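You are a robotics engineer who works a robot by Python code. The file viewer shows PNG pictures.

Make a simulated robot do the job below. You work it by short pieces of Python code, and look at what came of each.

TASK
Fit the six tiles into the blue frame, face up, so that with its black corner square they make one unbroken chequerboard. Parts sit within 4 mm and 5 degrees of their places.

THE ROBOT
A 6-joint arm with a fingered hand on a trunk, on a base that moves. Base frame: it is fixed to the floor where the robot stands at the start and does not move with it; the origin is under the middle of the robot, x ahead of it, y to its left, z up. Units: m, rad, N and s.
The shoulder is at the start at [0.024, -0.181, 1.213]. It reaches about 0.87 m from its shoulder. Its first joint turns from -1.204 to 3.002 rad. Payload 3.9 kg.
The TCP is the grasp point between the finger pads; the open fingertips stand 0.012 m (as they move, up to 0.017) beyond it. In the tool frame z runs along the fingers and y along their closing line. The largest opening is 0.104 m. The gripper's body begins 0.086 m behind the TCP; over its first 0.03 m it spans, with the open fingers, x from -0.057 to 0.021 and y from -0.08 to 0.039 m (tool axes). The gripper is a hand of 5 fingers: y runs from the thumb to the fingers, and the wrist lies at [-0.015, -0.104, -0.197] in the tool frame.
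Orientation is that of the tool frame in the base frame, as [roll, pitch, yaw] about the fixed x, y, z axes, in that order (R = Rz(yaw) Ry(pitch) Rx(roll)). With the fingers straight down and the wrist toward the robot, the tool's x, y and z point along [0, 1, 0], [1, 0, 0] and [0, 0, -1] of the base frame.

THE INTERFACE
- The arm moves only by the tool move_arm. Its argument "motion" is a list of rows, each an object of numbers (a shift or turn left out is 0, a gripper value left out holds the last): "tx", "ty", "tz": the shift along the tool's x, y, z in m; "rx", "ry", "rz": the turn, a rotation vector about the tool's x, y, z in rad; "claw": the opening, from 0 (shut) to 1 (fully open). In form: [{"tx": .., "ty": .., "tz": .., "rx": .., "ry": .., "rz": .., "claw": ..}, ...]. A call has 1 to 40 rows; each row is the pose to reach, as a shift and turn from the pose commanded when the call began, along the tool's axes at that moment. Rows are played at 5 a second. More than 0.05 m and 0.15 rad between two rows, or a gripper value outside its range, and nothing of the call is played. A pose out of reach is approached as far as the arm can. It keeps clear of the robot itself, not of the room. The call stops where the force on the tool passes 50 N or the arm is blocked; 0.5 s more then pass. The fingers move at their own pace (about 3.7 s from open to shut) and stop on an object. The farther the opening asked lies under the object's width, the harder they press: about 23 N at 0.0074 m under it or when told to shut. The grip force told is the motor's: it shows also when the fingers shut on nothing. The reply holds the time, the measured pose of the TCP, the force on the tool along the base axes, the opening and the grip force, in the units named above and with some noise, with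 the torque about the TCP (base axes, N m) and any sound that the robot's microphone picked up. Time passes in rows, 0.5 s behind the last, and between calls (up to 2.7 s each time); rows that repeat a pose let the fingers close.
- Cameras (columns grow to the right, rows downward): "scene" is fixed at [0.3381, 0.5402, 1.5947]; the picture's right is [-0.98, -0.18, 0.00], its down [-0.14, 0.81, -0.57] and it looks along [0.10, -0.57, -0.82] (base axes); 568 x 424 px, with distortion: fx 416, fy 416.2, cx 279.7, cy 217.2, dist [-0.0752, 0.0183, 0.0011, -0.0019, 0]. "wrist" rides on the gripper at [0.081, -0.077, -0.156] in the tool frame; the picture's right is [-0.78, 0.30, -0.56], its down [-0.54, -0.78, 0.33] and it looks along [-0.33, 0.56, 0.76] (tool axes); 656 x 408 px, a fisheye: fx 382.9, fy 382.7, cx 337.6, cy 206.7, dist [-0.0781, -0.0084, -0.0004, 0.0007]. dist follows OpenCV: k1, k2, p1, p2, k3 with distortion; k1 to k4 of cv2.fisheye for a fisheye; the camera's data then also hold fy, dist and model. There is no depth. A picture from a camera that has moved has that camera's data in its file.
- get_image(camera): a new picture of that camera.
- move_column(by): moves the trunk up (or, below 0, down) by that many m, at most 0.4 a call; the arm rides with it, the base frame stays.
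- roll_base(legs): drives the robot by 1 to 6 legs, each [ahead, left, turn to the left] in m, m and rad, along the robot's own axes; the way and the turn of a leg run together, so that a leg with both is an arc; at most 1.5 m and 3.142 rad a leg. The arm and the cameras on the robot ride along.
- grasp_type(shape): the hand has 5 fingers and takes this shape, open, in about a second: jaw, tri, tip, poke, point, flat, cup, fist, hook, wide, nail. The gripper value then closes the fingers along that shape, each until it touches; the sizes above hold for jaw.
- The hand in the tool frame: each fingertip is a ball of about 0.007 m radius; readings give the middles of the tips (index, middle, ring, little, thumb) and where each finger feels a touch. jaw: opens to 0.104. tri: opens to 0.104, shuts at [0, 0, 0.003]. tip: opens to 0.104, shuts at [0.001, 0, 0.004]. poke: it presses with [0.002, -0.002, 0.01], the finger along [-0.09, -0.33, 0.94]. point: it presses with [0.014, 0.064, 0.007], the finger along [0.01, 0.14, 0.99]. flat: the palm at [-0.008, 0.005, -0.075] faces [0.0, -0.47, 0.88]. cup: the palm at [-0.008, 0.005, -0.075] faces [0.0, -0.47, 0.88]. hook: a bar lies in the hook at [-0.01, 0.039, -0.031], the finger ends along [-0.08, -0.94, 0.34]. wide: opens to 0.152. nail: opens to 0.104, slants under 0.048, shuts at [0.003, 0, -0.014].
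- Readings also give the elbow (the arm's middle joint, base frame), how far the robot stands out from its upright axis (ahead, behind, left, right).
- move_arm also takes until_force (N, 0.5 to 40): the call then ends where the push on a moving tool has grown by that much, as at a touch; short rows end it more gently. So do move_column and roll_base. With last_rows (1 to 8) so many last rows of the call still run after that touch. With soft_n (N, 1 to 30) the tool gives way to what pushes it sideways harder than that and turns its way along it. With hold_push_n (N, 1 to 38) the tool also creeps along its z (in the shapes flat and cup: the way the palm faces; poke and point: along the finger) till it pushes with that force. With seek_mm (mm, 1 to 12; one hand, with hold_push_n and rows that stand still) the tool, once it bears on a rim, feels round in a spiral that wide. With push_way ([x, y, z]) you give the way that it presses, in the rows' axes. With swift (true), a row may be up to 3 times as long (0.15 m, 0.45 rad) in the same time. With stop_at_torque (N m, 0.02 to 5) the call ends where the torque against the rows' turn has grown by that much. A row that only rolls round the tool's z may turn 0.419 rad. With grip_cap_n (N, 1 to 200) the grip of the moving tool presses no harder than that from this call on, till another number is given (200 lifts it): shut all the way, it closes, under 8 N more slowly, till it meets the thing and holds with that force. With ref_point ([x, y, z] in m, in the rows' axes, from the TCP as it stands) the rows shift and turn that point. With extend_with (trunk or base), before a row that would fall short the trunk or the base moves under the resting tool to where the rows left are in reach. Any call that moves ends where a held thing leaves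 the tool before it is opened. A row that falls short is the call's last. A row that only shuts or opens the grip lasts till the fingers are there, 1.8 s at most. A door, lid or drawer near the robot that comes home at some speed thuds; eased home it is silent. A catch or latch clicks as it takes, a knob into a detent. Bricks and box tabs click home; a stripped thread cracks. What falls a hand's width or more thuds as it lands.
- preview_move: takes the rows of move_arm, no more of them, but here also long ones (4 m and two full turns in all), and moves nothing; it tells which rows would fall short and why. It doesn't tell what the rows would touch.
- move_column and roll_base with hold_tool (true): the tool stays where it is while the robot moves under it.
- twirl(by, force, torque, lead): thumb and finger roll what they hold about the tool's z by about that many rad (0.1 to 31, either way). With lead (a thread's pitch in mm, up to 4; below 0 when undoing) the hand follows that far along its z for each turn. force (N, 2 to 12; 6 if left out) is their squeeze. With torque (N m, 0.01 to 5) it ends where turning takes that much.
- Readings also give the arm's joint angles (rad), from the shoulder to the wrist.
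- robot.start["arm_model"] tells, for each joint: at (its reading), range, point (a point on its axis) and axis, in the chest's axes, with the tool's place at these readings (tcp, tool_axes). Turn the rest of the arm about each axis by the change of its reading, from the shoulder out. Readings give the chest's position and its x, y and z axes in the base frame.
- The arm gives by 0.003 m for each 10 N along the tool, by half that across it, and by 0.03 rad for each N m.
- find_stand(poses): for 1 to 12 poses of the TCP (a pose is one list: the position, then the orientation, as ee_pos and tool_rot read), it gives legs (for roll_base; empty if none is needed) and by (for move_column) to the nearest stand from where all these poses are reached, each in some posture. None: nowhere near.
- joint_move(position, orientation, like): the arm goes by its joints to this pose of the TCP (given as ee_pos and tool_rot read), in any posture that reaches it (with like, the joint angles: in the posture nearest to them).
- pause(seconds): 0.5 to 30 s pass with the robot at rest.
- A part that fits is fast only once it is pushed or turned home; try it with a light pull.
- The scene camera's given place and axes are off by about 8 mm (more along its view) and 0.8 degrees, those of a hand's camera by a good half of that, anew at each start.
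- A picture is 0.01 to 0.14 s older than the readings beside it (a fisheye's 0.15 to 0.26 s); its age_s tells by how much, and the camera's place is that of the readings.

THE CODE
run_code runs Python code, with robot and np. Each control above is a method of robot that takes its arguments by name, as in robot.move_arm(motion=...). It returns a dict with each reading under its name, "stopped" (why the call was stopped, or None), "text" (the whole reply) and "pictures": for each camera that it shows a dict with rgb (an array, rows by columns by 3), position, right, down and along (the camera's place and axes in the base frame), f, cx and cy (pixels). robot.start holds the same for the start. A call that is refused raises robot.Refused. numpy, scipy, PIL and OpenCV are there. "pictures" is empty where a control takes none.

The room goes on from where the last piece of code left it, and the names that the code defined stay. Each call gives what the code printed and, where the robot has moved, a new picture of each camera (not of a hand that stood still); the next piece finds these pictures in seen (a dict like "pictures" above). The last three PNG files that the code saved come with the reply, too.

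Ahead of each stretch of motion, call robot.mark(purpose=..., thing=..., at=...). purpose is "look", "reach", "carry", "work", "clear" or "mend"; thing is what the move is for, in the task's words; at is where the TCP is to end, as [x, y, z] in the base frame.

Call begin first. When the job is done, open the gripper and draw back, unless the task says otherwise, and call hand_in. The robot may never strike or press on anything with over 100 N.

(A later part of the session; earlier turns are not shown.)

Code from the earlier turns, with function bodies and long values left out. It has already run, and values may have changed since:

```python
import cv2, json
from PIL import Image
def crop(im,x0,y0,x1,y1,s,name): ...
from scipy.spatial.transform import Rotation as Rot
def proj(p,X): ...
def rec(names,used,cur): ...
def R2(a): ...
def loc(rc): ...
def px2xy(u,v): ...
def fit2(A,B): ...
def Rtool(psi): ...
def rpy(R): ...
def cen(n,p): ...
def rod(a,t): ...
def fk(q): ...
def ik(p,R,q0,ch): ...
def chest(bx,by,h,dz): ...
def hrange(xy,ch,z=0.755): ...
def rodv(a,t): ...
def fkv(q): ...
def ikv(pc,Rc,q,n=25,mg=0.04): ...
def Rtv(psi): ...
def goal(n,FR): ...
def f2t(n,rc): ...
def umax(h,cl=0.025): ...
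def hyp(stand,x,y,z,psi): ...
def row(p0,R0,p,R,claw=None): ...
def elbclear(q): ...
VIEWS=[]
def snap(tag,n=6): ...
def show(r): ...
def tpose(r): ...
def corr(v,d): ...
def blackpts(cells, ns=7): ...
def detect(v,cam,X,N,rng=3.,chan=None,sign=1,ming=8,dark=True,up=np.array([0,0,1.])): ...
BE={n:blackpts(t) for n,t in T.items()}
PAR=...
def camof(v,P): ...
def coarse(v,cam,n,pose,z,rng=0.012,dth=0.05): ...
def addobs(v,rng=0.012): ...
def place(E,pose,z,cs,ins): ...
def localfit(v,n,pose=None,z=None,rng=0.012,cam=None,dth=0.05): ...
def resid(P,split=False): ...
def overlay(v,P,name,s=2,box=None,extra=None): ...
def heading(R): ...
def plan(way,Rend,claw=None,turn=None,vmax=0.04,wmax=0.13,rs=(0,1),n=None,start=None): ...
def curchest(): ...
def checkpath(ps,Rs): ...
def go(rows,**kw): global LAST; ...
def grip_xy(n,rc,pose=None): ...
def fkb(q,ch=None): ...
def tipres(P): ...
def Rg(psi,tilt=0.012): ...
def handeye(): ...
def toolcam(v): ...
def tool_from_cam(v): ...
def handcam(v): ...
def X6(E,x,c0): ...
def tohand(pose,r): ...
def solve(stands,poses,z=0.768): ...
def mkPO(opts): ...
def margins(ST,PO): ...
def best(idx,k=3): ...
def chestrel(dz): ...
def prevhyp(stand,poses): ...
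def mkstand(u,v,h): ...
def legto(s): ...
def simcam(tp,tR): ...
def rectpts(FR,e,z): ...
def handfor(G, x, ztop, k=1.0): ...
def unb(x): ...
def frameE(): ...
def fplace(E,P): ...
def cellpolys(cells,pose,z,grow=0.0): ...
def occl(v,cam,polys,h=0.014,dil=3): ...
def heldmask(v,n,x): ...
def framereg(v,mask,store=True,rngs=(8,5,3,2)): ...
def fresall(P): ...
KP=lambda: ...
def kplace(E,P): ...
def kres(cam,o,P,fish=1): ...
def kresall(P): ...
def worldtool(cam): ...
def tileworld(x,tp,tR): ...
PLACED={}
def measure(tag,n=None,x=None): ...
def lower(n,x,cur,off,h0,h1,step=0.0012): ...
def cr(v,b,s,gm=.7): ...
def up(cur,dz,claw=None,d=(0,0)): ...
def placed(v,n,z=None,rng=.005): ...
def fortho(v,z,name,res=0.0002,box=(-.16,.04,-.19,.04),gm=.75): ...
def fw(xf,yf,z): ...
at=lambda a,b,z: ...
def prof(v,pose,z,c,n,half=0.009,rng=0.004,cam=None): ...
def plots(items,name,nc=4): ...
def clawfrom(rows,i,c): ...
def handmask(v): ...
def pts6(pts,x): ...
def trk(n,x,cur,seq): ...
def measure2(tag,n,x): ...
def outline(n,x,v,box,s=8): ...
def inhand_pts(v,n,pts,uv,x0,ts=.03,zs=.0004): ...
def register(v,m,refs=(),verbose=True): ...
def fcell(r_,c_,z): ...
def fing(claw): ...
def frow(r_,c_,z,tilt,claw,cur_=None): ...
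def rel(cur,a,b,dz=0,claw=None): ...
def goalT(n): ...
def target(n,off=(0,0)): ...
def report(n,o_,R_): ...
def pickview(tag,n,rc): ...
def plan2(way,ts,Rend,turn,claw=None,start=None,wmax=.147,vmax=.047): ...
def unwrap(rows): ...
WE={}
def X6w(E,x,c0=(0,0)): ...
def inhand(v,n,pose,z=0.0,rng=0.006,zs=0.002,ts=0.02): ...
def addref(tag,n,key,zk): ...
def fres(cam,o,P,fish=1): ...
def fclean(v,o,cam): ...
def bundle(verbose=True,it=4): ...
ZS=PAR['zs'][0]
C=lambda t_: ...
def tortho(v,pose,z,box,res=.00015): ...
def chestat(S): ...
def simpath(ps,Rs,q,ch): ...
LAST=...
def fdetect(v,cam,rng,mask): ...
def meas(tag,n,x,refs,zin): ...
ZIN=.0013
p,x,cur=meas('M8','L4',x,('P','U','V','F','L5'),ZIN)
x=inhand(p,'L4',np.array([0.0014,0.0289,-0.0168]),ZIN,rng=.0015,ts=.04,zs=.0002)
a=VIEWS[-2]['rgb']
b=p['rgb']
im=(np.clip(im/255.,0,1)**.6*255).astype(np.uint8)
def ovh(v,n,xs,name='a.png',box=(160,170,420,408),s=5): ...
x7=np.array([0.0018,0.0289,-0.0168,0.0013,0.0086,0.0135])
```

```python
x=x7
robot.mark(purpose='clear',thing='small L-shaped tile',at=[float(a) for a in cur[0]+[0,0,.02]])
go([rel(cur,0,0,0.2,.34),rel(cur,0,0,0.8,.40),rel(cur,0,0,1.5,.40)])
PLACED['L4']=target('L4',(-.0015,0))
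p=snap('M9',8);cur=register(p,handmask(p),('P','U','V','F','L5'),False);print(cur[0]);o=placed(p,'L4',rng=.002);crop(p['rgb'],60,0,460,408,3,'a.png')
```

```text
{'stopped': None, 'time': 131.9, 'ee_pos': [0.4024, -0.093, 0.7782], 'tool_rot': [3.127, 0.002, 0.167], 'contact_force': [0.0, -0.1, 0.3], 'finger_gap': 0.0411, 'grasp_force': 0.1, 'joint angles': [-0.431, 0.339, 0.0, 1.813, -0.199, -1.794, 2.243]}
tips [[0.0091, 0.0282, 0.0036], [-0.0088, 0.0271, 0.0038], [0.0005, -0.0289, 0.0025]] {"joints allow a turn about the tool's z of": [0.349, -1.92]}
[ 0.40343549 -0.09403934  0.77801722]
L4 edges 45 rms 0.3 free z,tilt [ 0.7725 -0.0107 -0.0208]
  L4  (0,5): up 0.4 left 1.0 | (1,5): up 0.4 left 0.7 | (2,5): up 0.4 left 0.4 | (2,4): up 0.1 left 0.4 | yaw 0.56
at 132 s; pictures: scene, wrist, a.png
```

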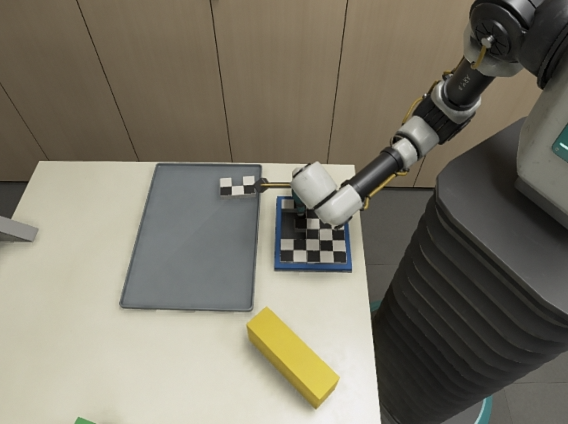

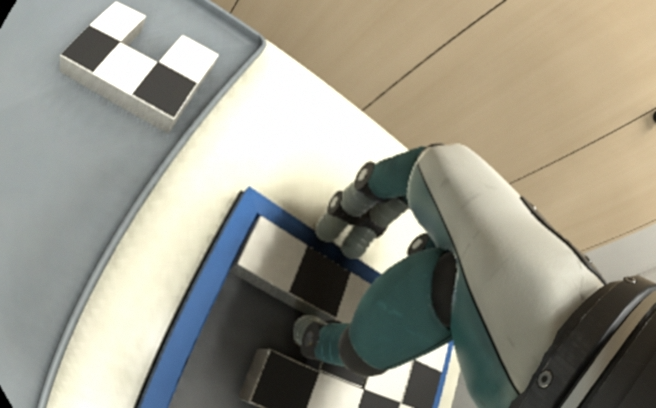

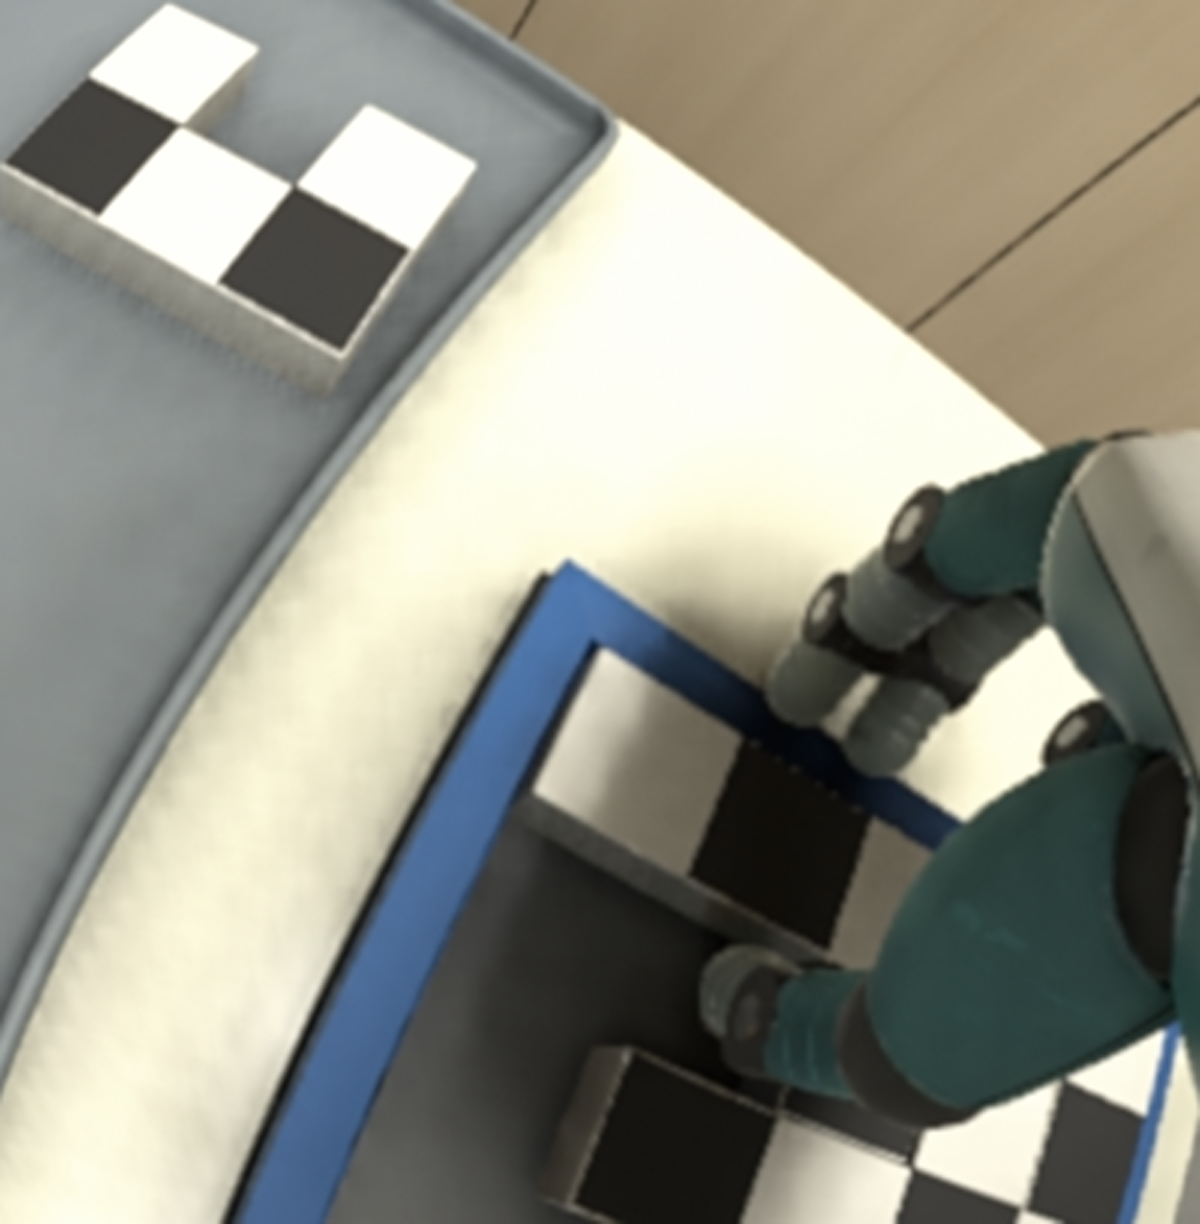

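```python
PLACED['L4']=o['pose']
d_=R2(PAR['FR'][2])@[.002,-.014]
robot.mark(purpose='work',thing='small L-shaped tile',at=[float(a) for a in cur[0]+[d_[0],d_[1],-.007]])
go([rel(cur,1,-4,0,.46),rel(cur,2,-8,-1,.46),rel(cur,2,-9.5,-5,.46),rel(cur,2,-10.5,-7,.46),rel(cur,2,-11.5,-7),rel(cur,2,-12.3,-7),rel(cur,2,-13.1,-7),rel(cur,2,-13.8,-7)],until_force=1.3)
p=snap('M10',8);cur=register(p,handmask(p),('P','U','V','F','L5'),False);print(cur[0]);o=placed(p,'L4',rng=.002);crop(p['rgb'],60,0,460,408,3,'a.png')
```

```text
{'stopped': None, 'time': 134.0, 'ee_pos': [0.4057, -0.107, 0.7733], 'tool_rot': [3.127, 0.002, 0.167], 'contact_force': [-0.3, 0.4, 0.2], 'finger_gap': 0.0483, 'grasp_force': 0.1, 'joint angles': [-0.45, 0.375, 0.0, 1.794, -0.161, -1.759, 2.265]}
tips [[0.0092, 0.0312, 0.004], [-0.0093, 0.0315, 0.0038], [0.0002, -0.0328, 0.0029]] {'touch': [None, None, None, None, [0.0008, -0.0265, 0.004]], "joints allow a turn about the tool's z of": [0.524, -1.92]}
[ 0.40741627 -0.10703014  0.77208122]
L4 edges 38 rms 0.26 free z,tilt [0.7719 0.0316 0.0053]
  L4  (0,5): up 0.3 left -0.9 | (1,5): up 0.3 left -1.3 | (2,5): up 0.3 left -1.7 | (2,4): up -0.1 left -1.7 | yaw 0.8
at 134 s; pictures: scene, wrist, a.png
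```

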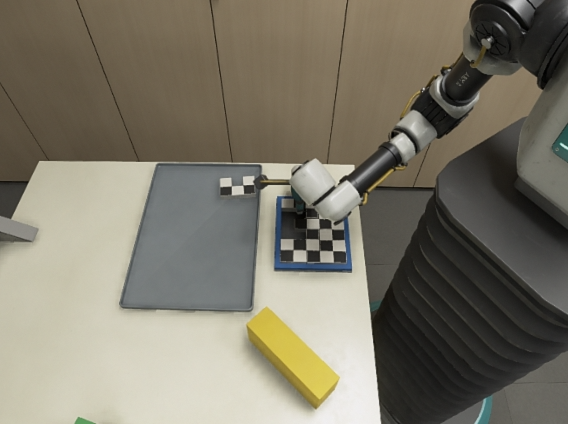

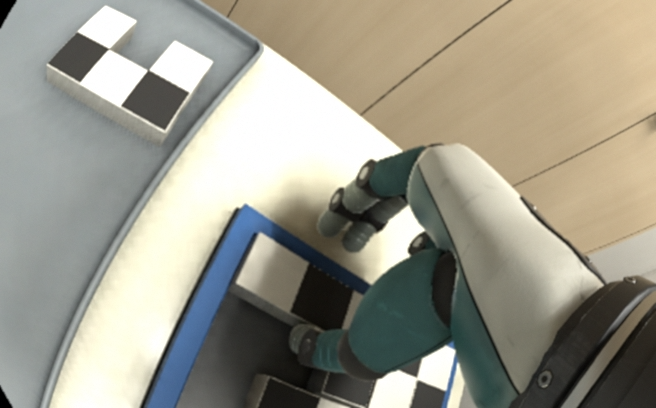

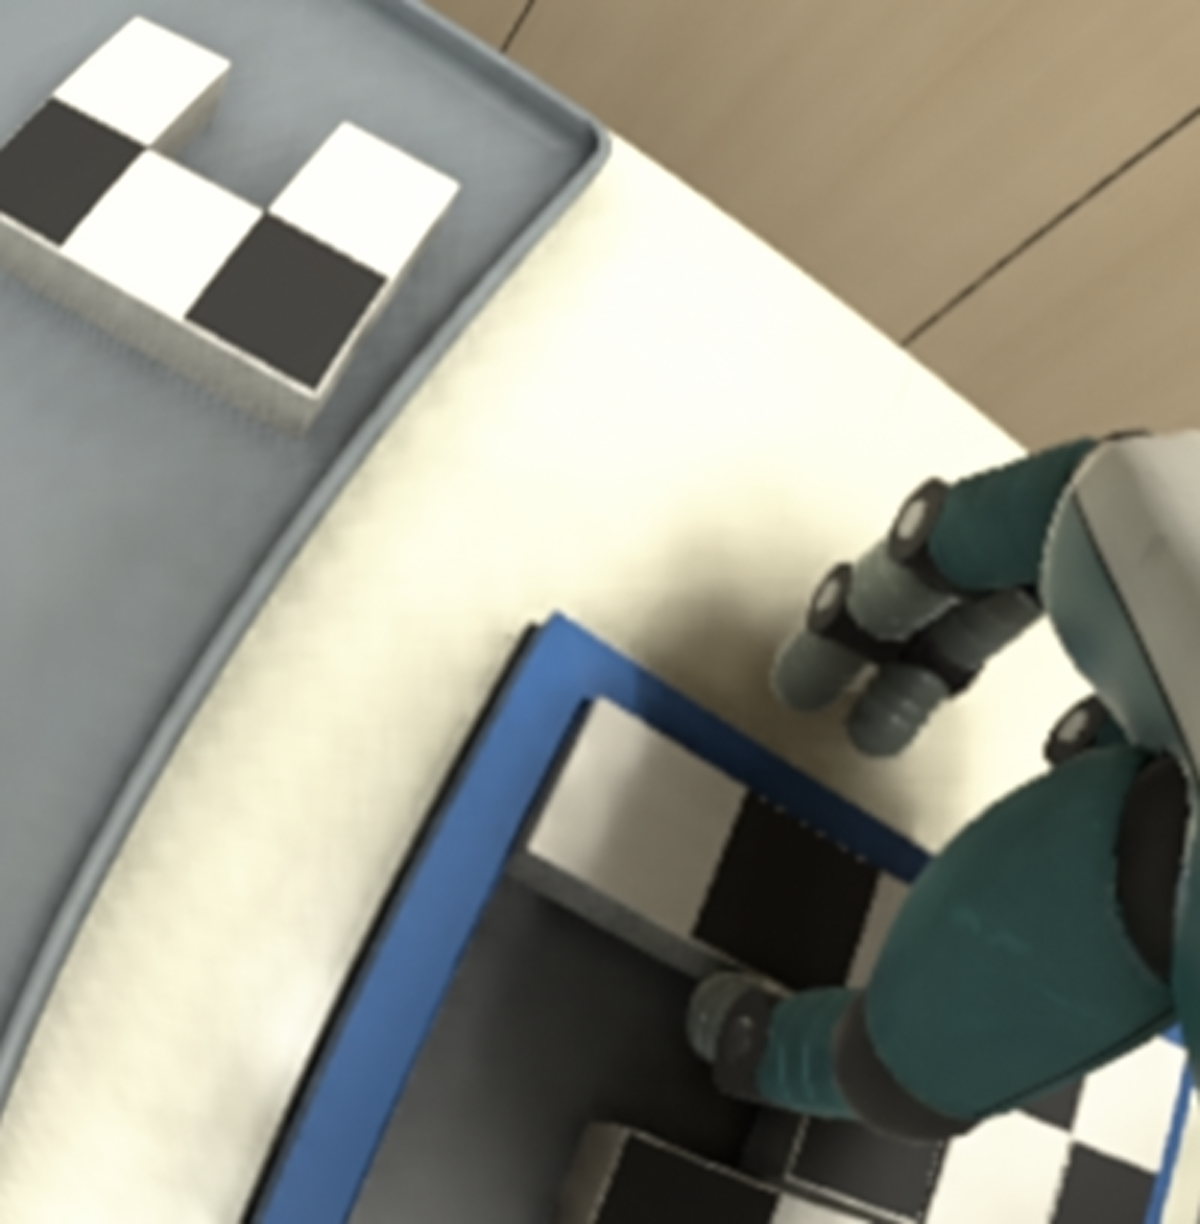

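```python
d_=R2(PAR['FR'][2])@[.006,.007]
robot.mark(purpose='clear',thing='small L-shaped tile',at=[float(a) for a in cur[0]+[d_[0],d_[1],.024]])
go([rel(cur,0,3,0.5),rel(cur,0,4.5,6),rel(cur,2,5.5,16),rel(cur,6,7,24)])
PLACED['L4']=target('L4',(.0003,-.0005))
p=snap('M11',8);cur=register(p,handmask(p),('P','U','V','F','L5'),False);print(cur[0])
for n_ in ['L4','V','F']: o=placed(p,n_,rng=.002);globals()['o'+n_]=o
crop(p['rgb'],60,0,460,408,3,'a.png')
```

```text
{'stopped': None, 'time': 135.3, 'ee_pos': [0.412, -0.0979, 0.7957], 'tool_rot': [3.127, 0.002, 0.167], 'contact_force': [0.8, 0.0, -0.1], 'finger_gap': 0.0472, 'grasp_force': 0.1, 'joint angles': [-0.442, 0.398, 0.0, 1.866, -0.14, -1.838, 2.257]}
tips [[0.0092, 0.0312, 0.004], [-0.0093, 0.0315, 0.0038], [-0.0012, -0.0319, 0.0032]] {"joints allow a turn about the tool's z of": [0.349, -1.92]}
[ 0.41137573 -0.0995107   0.79388465]
L4 edges 46 rms 0.2 free z,tilt [0.7711 0.0087 0.0103]
  L4  (0,5): up 0.5 left -0.7 | (1,5): up 0.5 left -0.9 | (2,5): up 0.5 left -1.1 | (2,4): up 0.2 left -1.1 | yaw 0.44
V edges 24 rms 0.11 free z,tilt [ 0.7724  0.0111 -0.001 ]
  V  (3,5): up -1.4 left -0.1 | (3,4): up -1.4 left -0.1 | (3,3): up -1.5 left -0.1 | (2,3): up -1.5 left -0.0 | (1,3): up -1.5 left 0.1 | yaw 0.12
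F not seen
at 135 s; pictures: scene, wrist, a.png
```

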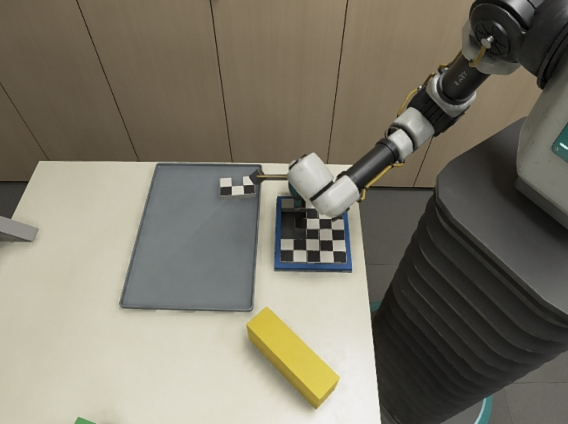

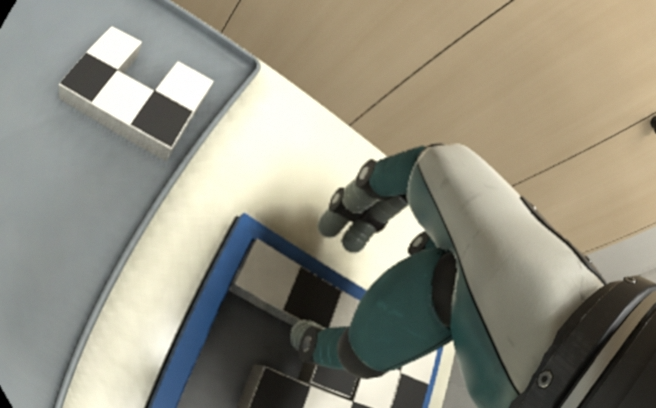

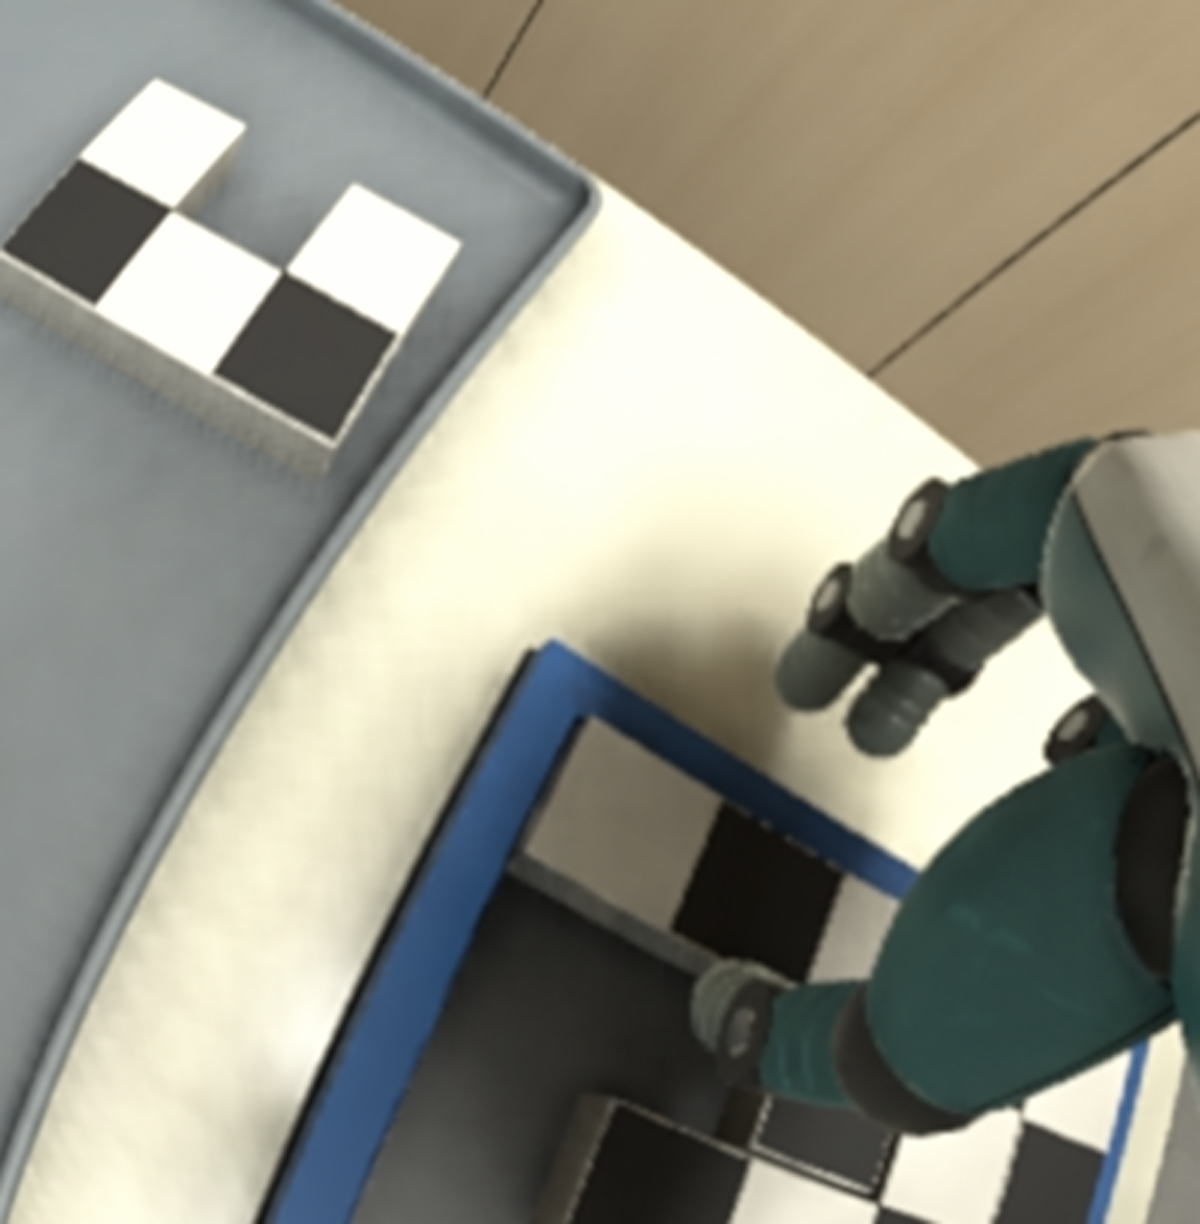

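```python
PLACED['L4']=oL4['pose']
g=grip_xy('U',(0,3));psi=PAR['U'][2]+np.pi/2;R=Rg(psi);turn=(psi-heading(cur[1]))%(2*np.pi);print(g,np.degrees([psi,turn]))
rows,ps,Rs=plan2([[.50,-.04,.805],[.56,-.03,.805],[g[0],g[1],.796]],[.28,.55,1],R,turn,.41,cur);rows=unwrap(rows);print(len(rows))
print(checkpath(ps,Rs));print(robot.preview_move(motion=rows)['text'])
```

```text
[ 0.56603082 -0.11261228] [105.2153582  185.62946487]
25
q min [-0.52  0.38  0.94 -0.28 -1.8  -1.82  0.  ] max [-0.012  1.085  1.845  1.876 -0.428  2.211  0.   ] end [-0.01  0.97  0.94  1.76 -1.32 -1.82  0.  ]
None
every row is in reach
fingertips at the last pose, as now bent (base frame): [[0.548, -0.084, 0.794], [0.566, -0.08, 0.794], [0.592, -0.113, 0.852], [0.604, -0.112, 0.859], [0.573, -0.143, 0.794]]
at 135 s; pictures: scene, wrist
```

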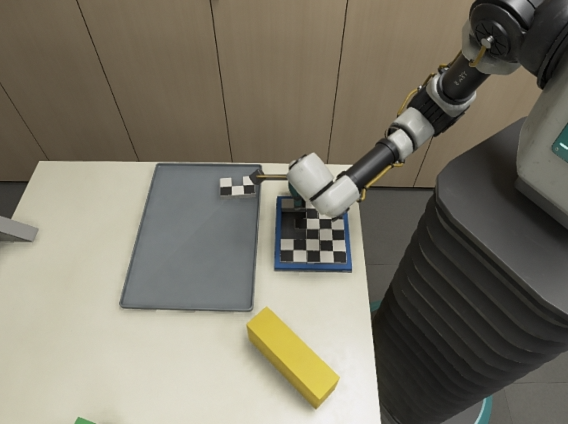

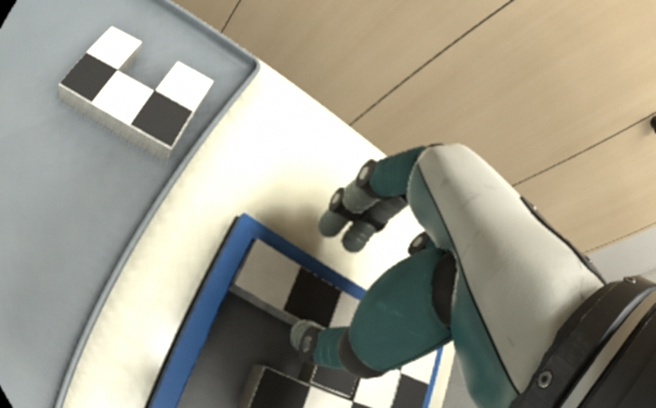

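```python
robot.mark(purpose='reach',thing='U-shaped tile',at=[float(g[0]),float(g[1]),.7695])
go(rows)
p,cur,g=pickview('U1','U',(0,3))
```

```text
{'stopped': None, 'time': 141.3, 'ee_pos': [0.564, -0.1107, 0.797], 'tool_rot': [3.13, -0.002, -2.879], 'contact_force': [-0.6, 0.1, 0.2], 'finger_gap': 0.0423, 'grasp_force': 0.2, 'joint angles': [-0.075, 1.002, 0.0, 1.018, 1.796, -1.286, -1.784]}
tips [[0.0093, 0.0279, 0.0039], [-0.0096, 0.0275, 0.0034], [-0.0006, -0.0295, 0.003]] {"joints allow a turn about the tool's z of": [0.873, -0.524]}
U1 65 0.19 [ 0.0005  0.      0.      0.0002 -0.      0.0002 -0.0002 -0.0002  0.0014] tool [ 0.5654 -0.1129  0.7968] to grip (ahead,left) [ 0.     -0.0004] dyaw 0.0041
at 141 s; pictures: scene, wrist, a.png
```

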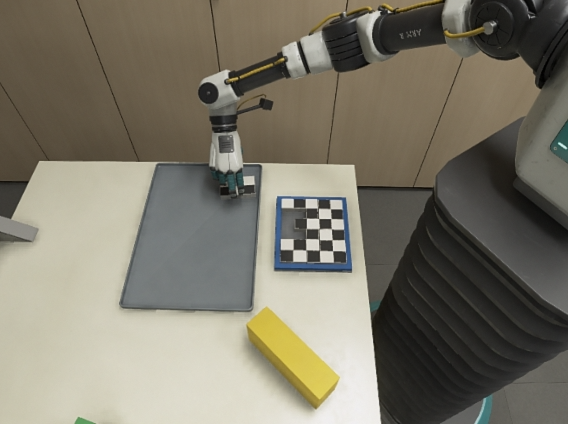

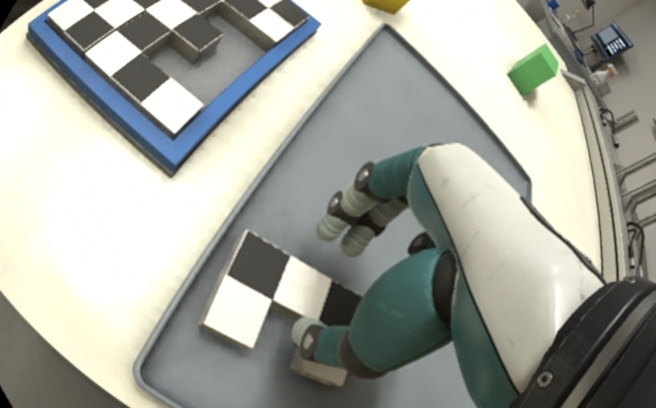

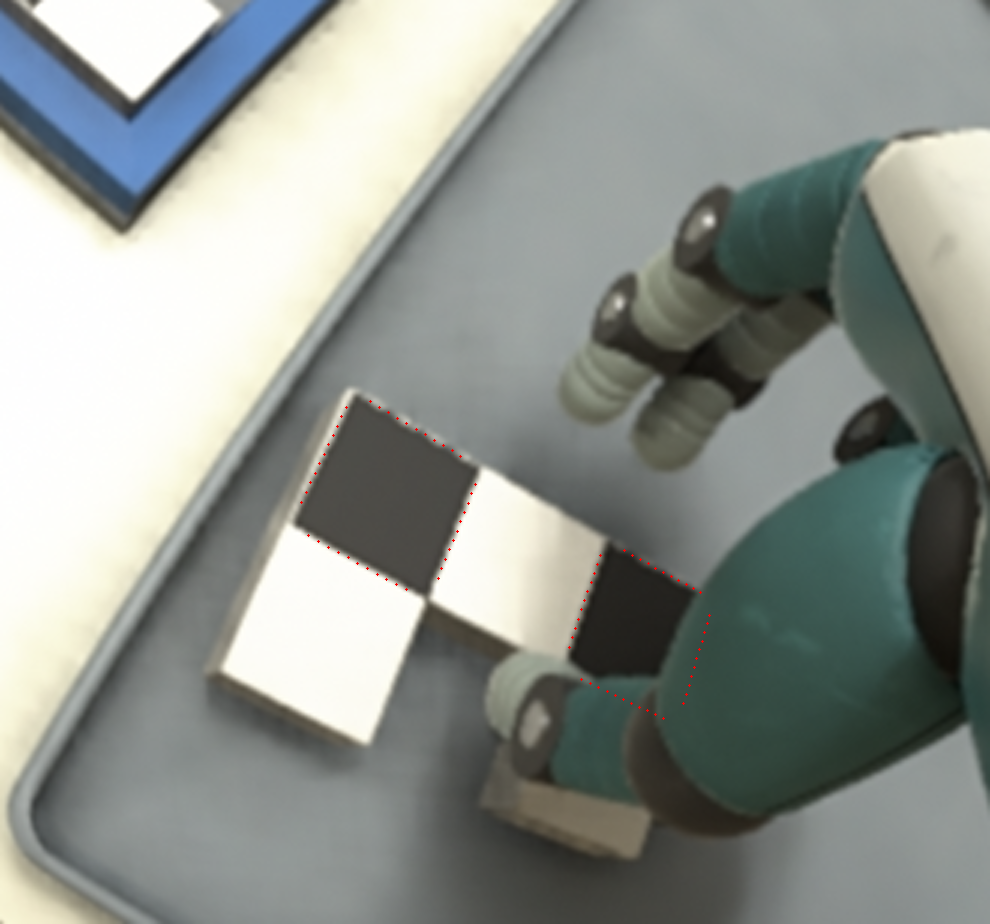

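```python
R=Rg(PAR['U'][2]+np.pi/2)
rows,ps,Rs=plan([[*g,.787],[*g,.7697]],R,start=cur,vmax=.006)
go(rows,until_force=3)
p,cur,g=pickview('U2','U',(0,3))
```

```text
{'stopped': None, 'time': 143.0, 'ee_pos': [0.5662, -0.1119, 0.7699], 'tool_rot': [3.126, -0.004, -2.877], 'contact_force': [0.7, 0.6, -0.8], 'finger_gap': 0.0423, 'grasp_force': 0.1, 'joint angles': [0.065, 0.913, 0.0, 0.829, 1.686, -1.342, -1.888]}
tips [[0.0093, 0.0279, 0.0039], [-0.0096, 0.0275, 0.0034], [-0.0006, -0.0295, 0.003]] {"joints allow a turn about the tool's z of": [0.873, -0.175]}
U2 60 0.17 [ 0.0005 -0.0002 -0.0006  0.      0.0002  0.     -0.      0.      0.0012] tool [ 0.5656 -0.1142  0.7707] to grip (ahead,left) [ 0.0012 -0.0005] dyaw 0.0053
at 143 s; pictures: scene, wrist, a.png
```

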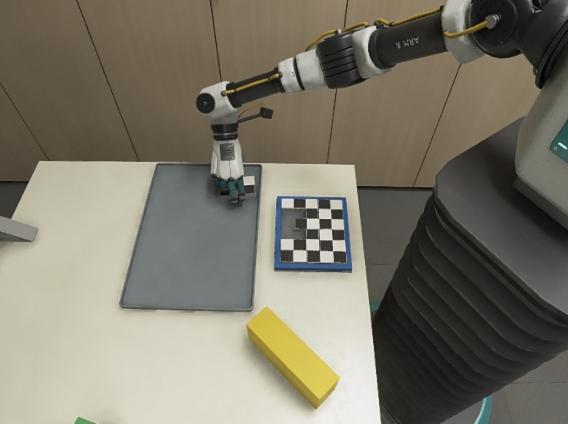

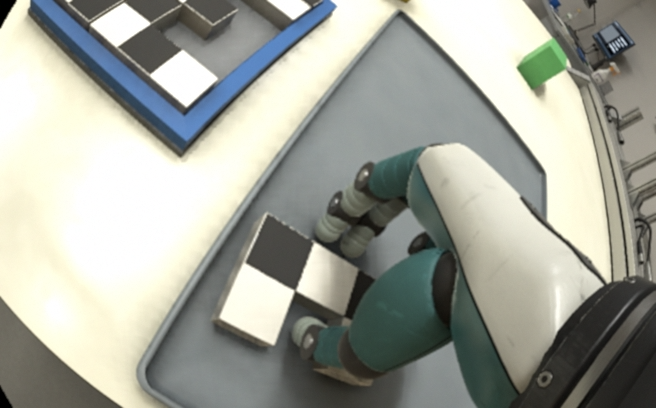

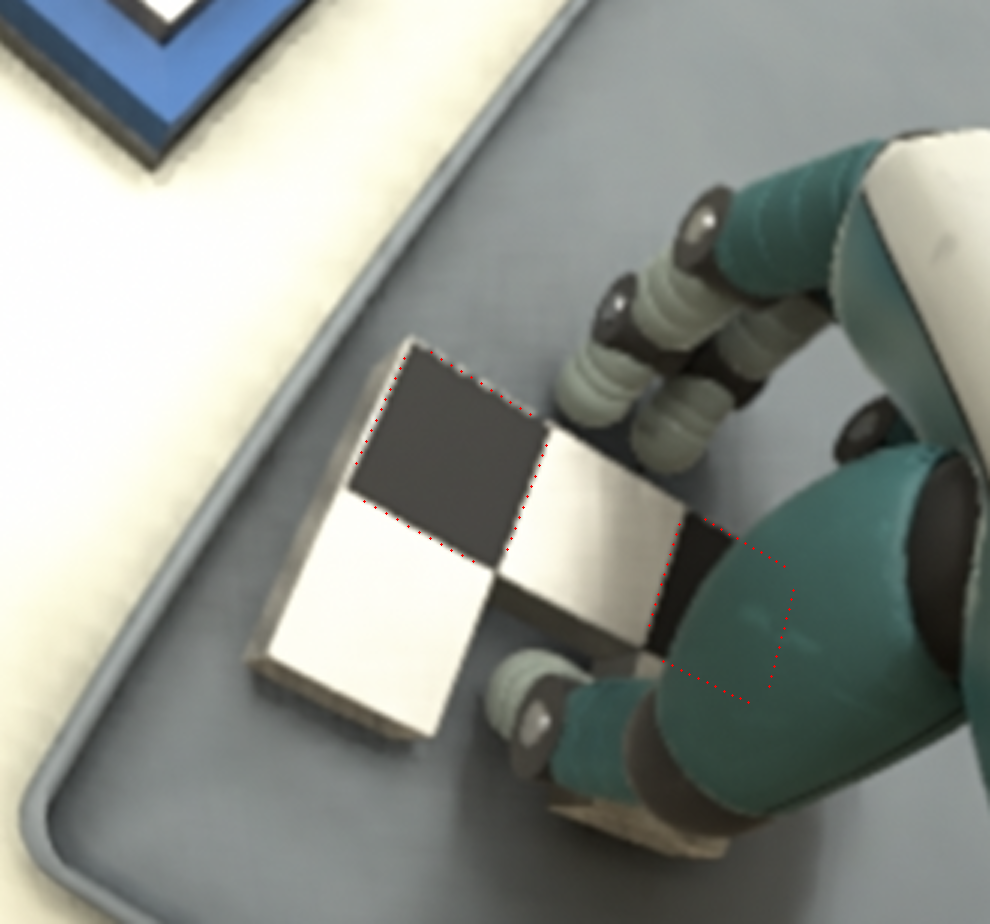

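```python
d_=(g-cur[0][:2])*.4
go([up(cur,-.0012,.33,d_),up(cur,-.0012,.12,d_),up(cur,-.0012,.12,d_)],grip_cap_n=8)
p=snap('U3',8);x=inhand(p,'U',tohand(PAR['U'],LAST),0.0);ovh(p,'U',[x])
```

```text
{'stopped': None, 'time': 144.7, 'ee_pos': [0.5663, -0.1117, 0.7675], 'tool_rot': [3.126, -0.004, -2.877], 'contact_force': [0.0, -0.4, 0.3], 'finger_gap': 0.0257, 'grasp_force': 7.9, 'joint angles': [0.075, 0.906, 0.0, 0.817, 1.677, -1.344, -1.895]}
tips [[0.0095, 0.0184, 0.0041], [-0.0095, 0.0178, 0.0044], [0.0001, -0.0219, 0.0032]] {'mean force': [0.08, -0.2, 0.0], 'touch': [[0.0094, 0.0124, 0.0042], [-0.0088, 0.013, 0.004], None, None, [-0.0012, -0.016, 0.0031]], "joints allow a turn about the tool's z of": [0.873, -0.175]}
U3 in hand [-0.0013 -0.0303 -1.5749  0.0018 -0.0067  0.0065 -0.4365  0.4755] +- [0.0002 0.0001 0.0021 0.0003 0.0047 0.0055] 57 38 0.15
at 145 s; pictures: scene, wrist, a.png
```

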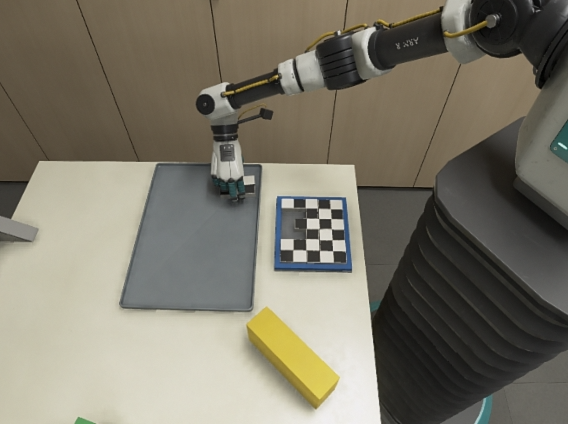

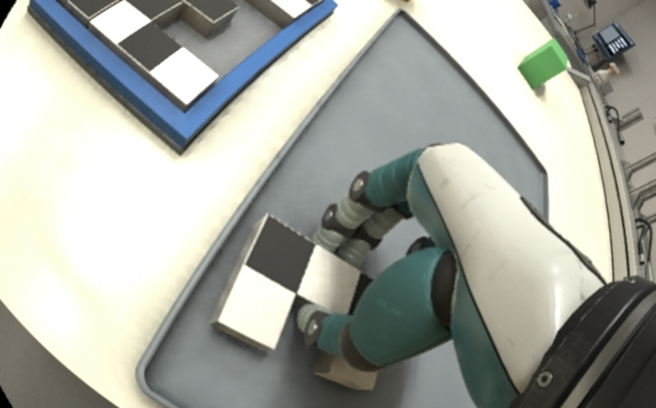

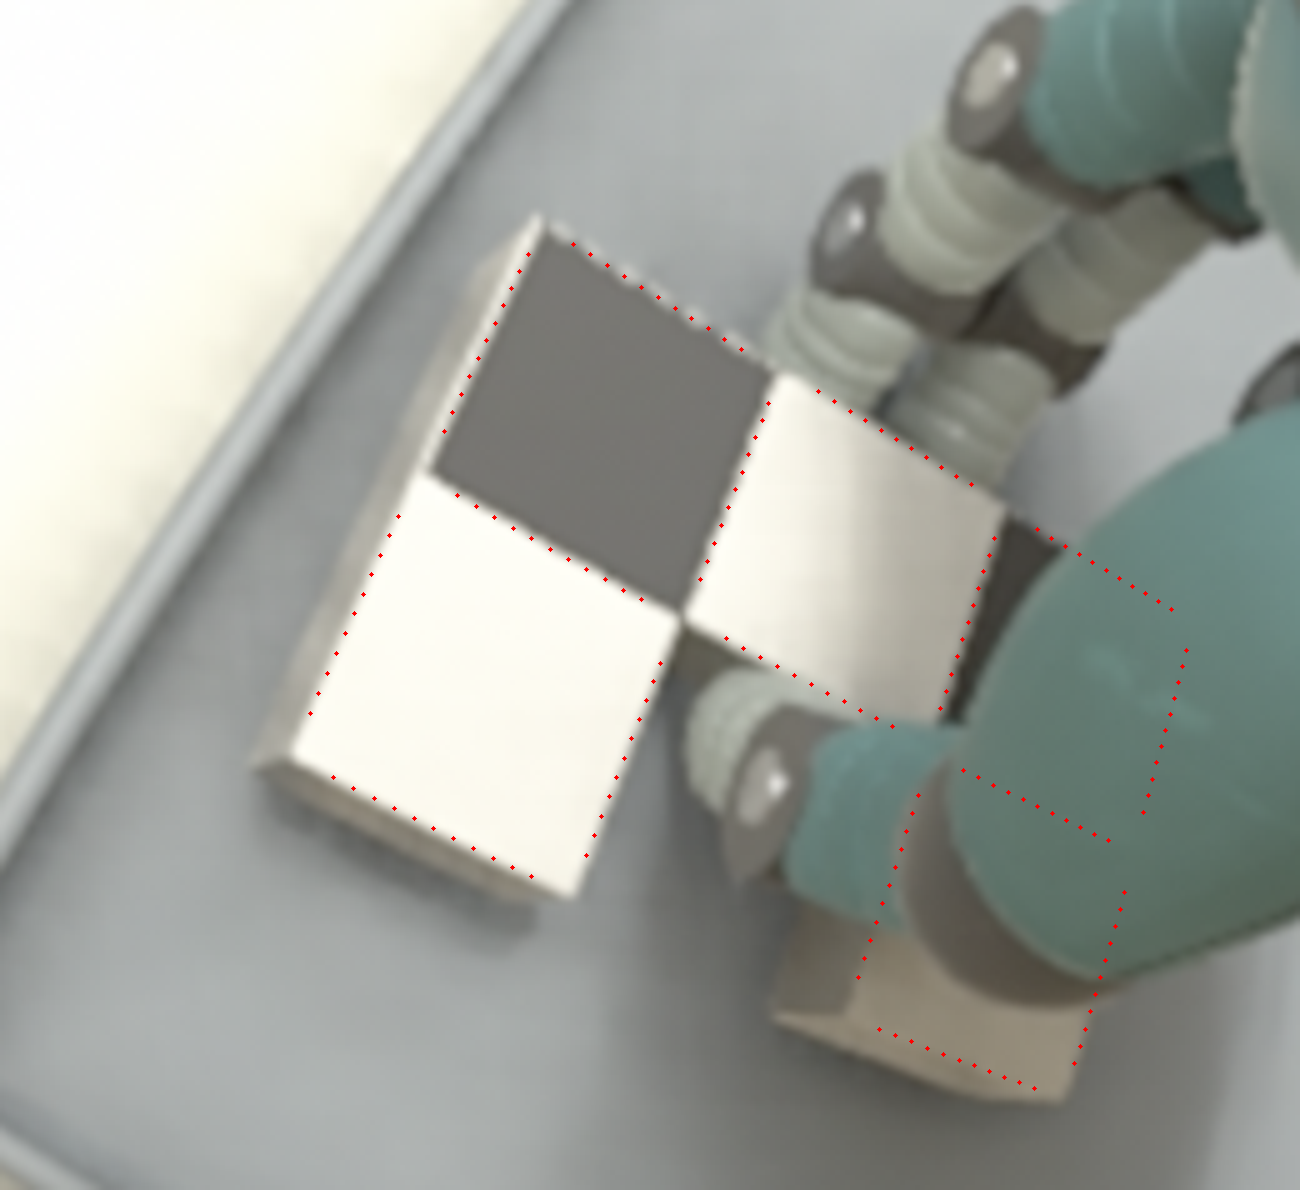

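```python
ZIN=.0016;x[3]=ZIN;xU0=x.copy()
cur=(np.r_[cur[0][:2],.7679],cur[1])
tw=tileworld(x,*cur);print('tilt on tray',Rot.from_matrix(tw[1]).as_euler('xyz').round(4),'with unb',Rot.from_matrix(tileworld(unb(x),*cur)[1]).as_euler('xyz').round(4))
gp,gR=handfor(target('U',(.001,-.0004)),x,ZS+.024,0);turn=(heading(gR)-heading(cur[1])+np.pi)%(2*np.pi)-np.pi
st=(cur[0]+[0,0,.02],cur[1])
_,ps,Rs=plan2([[.555,-.04,.802],[.51,-.012,.803],gp],[.38,.68,1],gR,turn,None,st)
ps=np.r_[[cur[0]+[0,0,.004],cur[0]+[0,0,.011],st[0]],ps];Rs=[cur[1]]*3+Rs
rows=[row(*cur,a,b) for a,b in zip(ps,Rs)];print(len(rows),np.degrees(turn),gp);checkpath(ps,Rs);print(ps.round(3))
print(robot.preview_move(motion=rows)['text'])
```

```text
tilt on tray [ 0.0098 -0.0052  0.2586] with unb [ 0.0138 -0.0012  0.2587]
17 -96.48769324170422 [ 0.42696549 -0.0304327   0.79415508]
q min [-0.75  0.54  0.78 -0.24 -1.36 -1.92  0.  ] max [ 0.1    1.073  1.953  1.853 -0.448  1.208  0.   ] end [-0.75  0.54  1.95 -0.24 -0.8   1.21  0.  ]
[[ 0.566 -0.114  0.772]
 [ 0.566 -0.114  0.779]
 [ 0.566 -0.114  0.788]
 [ 0.565 -0.107  0.789]
 [ 0.565 -0.094  0.792]
 [ 0.563 -0.076  0.796]
 [ 0.561 -0.06   0.799]
 [ 0.557 -0.046  0.801]
 [ 0.553 -0.035  0.802]
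 [ 0.543 -0.025  0.803]
 [ 0.528 -0.016  0.803]
 [ 0.513 -0.012  0.803]
 [ 0.495 -0.013  0.802]
 [ 0.475 -0.015  0.801]
 [ 0.452 -0.021  0.798]
 [ 0.436 -0.027  0.795]
 [ 0.427 -0.03   0.794]]
every row is in reach
fingertips at the last pose, as now bent (base frame): [[0.443, -0.017, 0.791], [0.446, -0.034, 0.791], [0.424, -0.054, 0.856], [0.425, -0.065, 0.862], [0.405, -0.032, 0.792]]
at 145 s; pictures: scene, wrist
```

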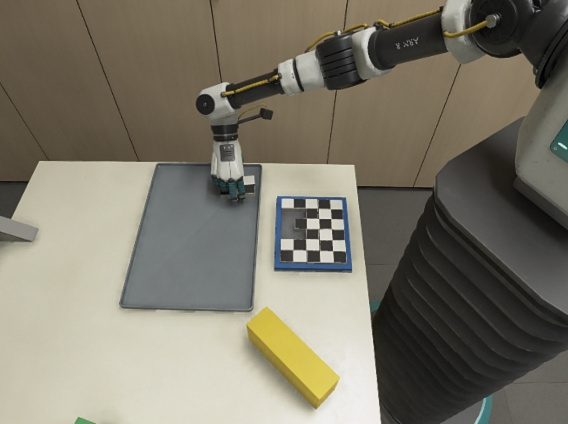

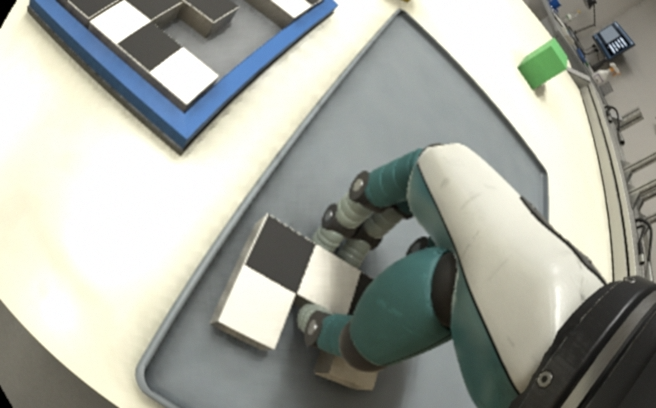

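```python
gp,gR=handfor(target('U',(.001,-.0004)),x,ZS+.026,0)
_,ps,Rs=plan2([[.555,-.04,.802],[.51,-.012,.804],gp],[.38,.68,1],gR,turn,None,st)
ps=np.r_[[cur[0]+[0,0,.004],cur[0]+[0,0,.011],st[0]],ps];Rs=[cur[1]]*3+Rs
rows=[row(*cur,a,b) for a,b in zip(ps,Rs)]
robot.mark(purpose='carry',thing='U-shaped tile',at=[float(a) for a in handfor(target('U',(0,-.0004)),x,ZS+.012,0)[0]])
go(rows)
REF=('P','V','F','L5','L4')
p,x,cur=meas('U4','U',x,REF,ZIN);ovh(p,'U',[x],'b.png')
```

```text
{'stopped': None, 'time': 149.2, 'ee_pos': [0.4273, -0.0273, 0.7981], 'tool_rot': [3.141, -0.002, 1.728], 'contact_force': [-0.6, -0.6, 0.0], 'finger_gap': 0.0252, 'grasp_force': 7.6, 'joint angles': [-0.75, 0.538, 0.0, 1.972, -0.234, -0.82, 1.194]}
tips [[0.0095, 0.0184, 0.0041], [-0.0095, 0.0178, 0.0044], [0.0001, -0.0219, 0.0032]] {'touch': [[0.0091, 0.0133, 0.004], [-0.0091, 0.0129, 0.0035], None, None, [-0.0002, -0.0161, 0.0037]], "joints allow a turn about the tool's z of": [1.745, -1.047]}
U4 in hand [-0.0011 -0.0306 -1.5664  0.0018  0.0088 -0.0074 -0.377   0.6175] +- [0.0002 0.0001 0.0021 0.0002 0.0041 0.0051] 55 42 0.19
[ 0.0003  0.001  -0.0006 -0.0014 -0.0005 -0.0003] [ 0.4267 -0.0282  0.7973] [-0.01, 0.01, 0.03]
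  U  (0,4): up 1.4 left 1.6 h 26.9 | (1,4): up 1.4 left 1.1 h 26.6 | (0,3): up 1.0 left 1.6 h 27.4 | (0,2): up 0.5 left 1.6 h 27.8 | (1,2): up 0.5 left 1.1 h 27.5 | yaw 0.93
at 149 s; pictures: scene, wrist, a.png, b.png
```

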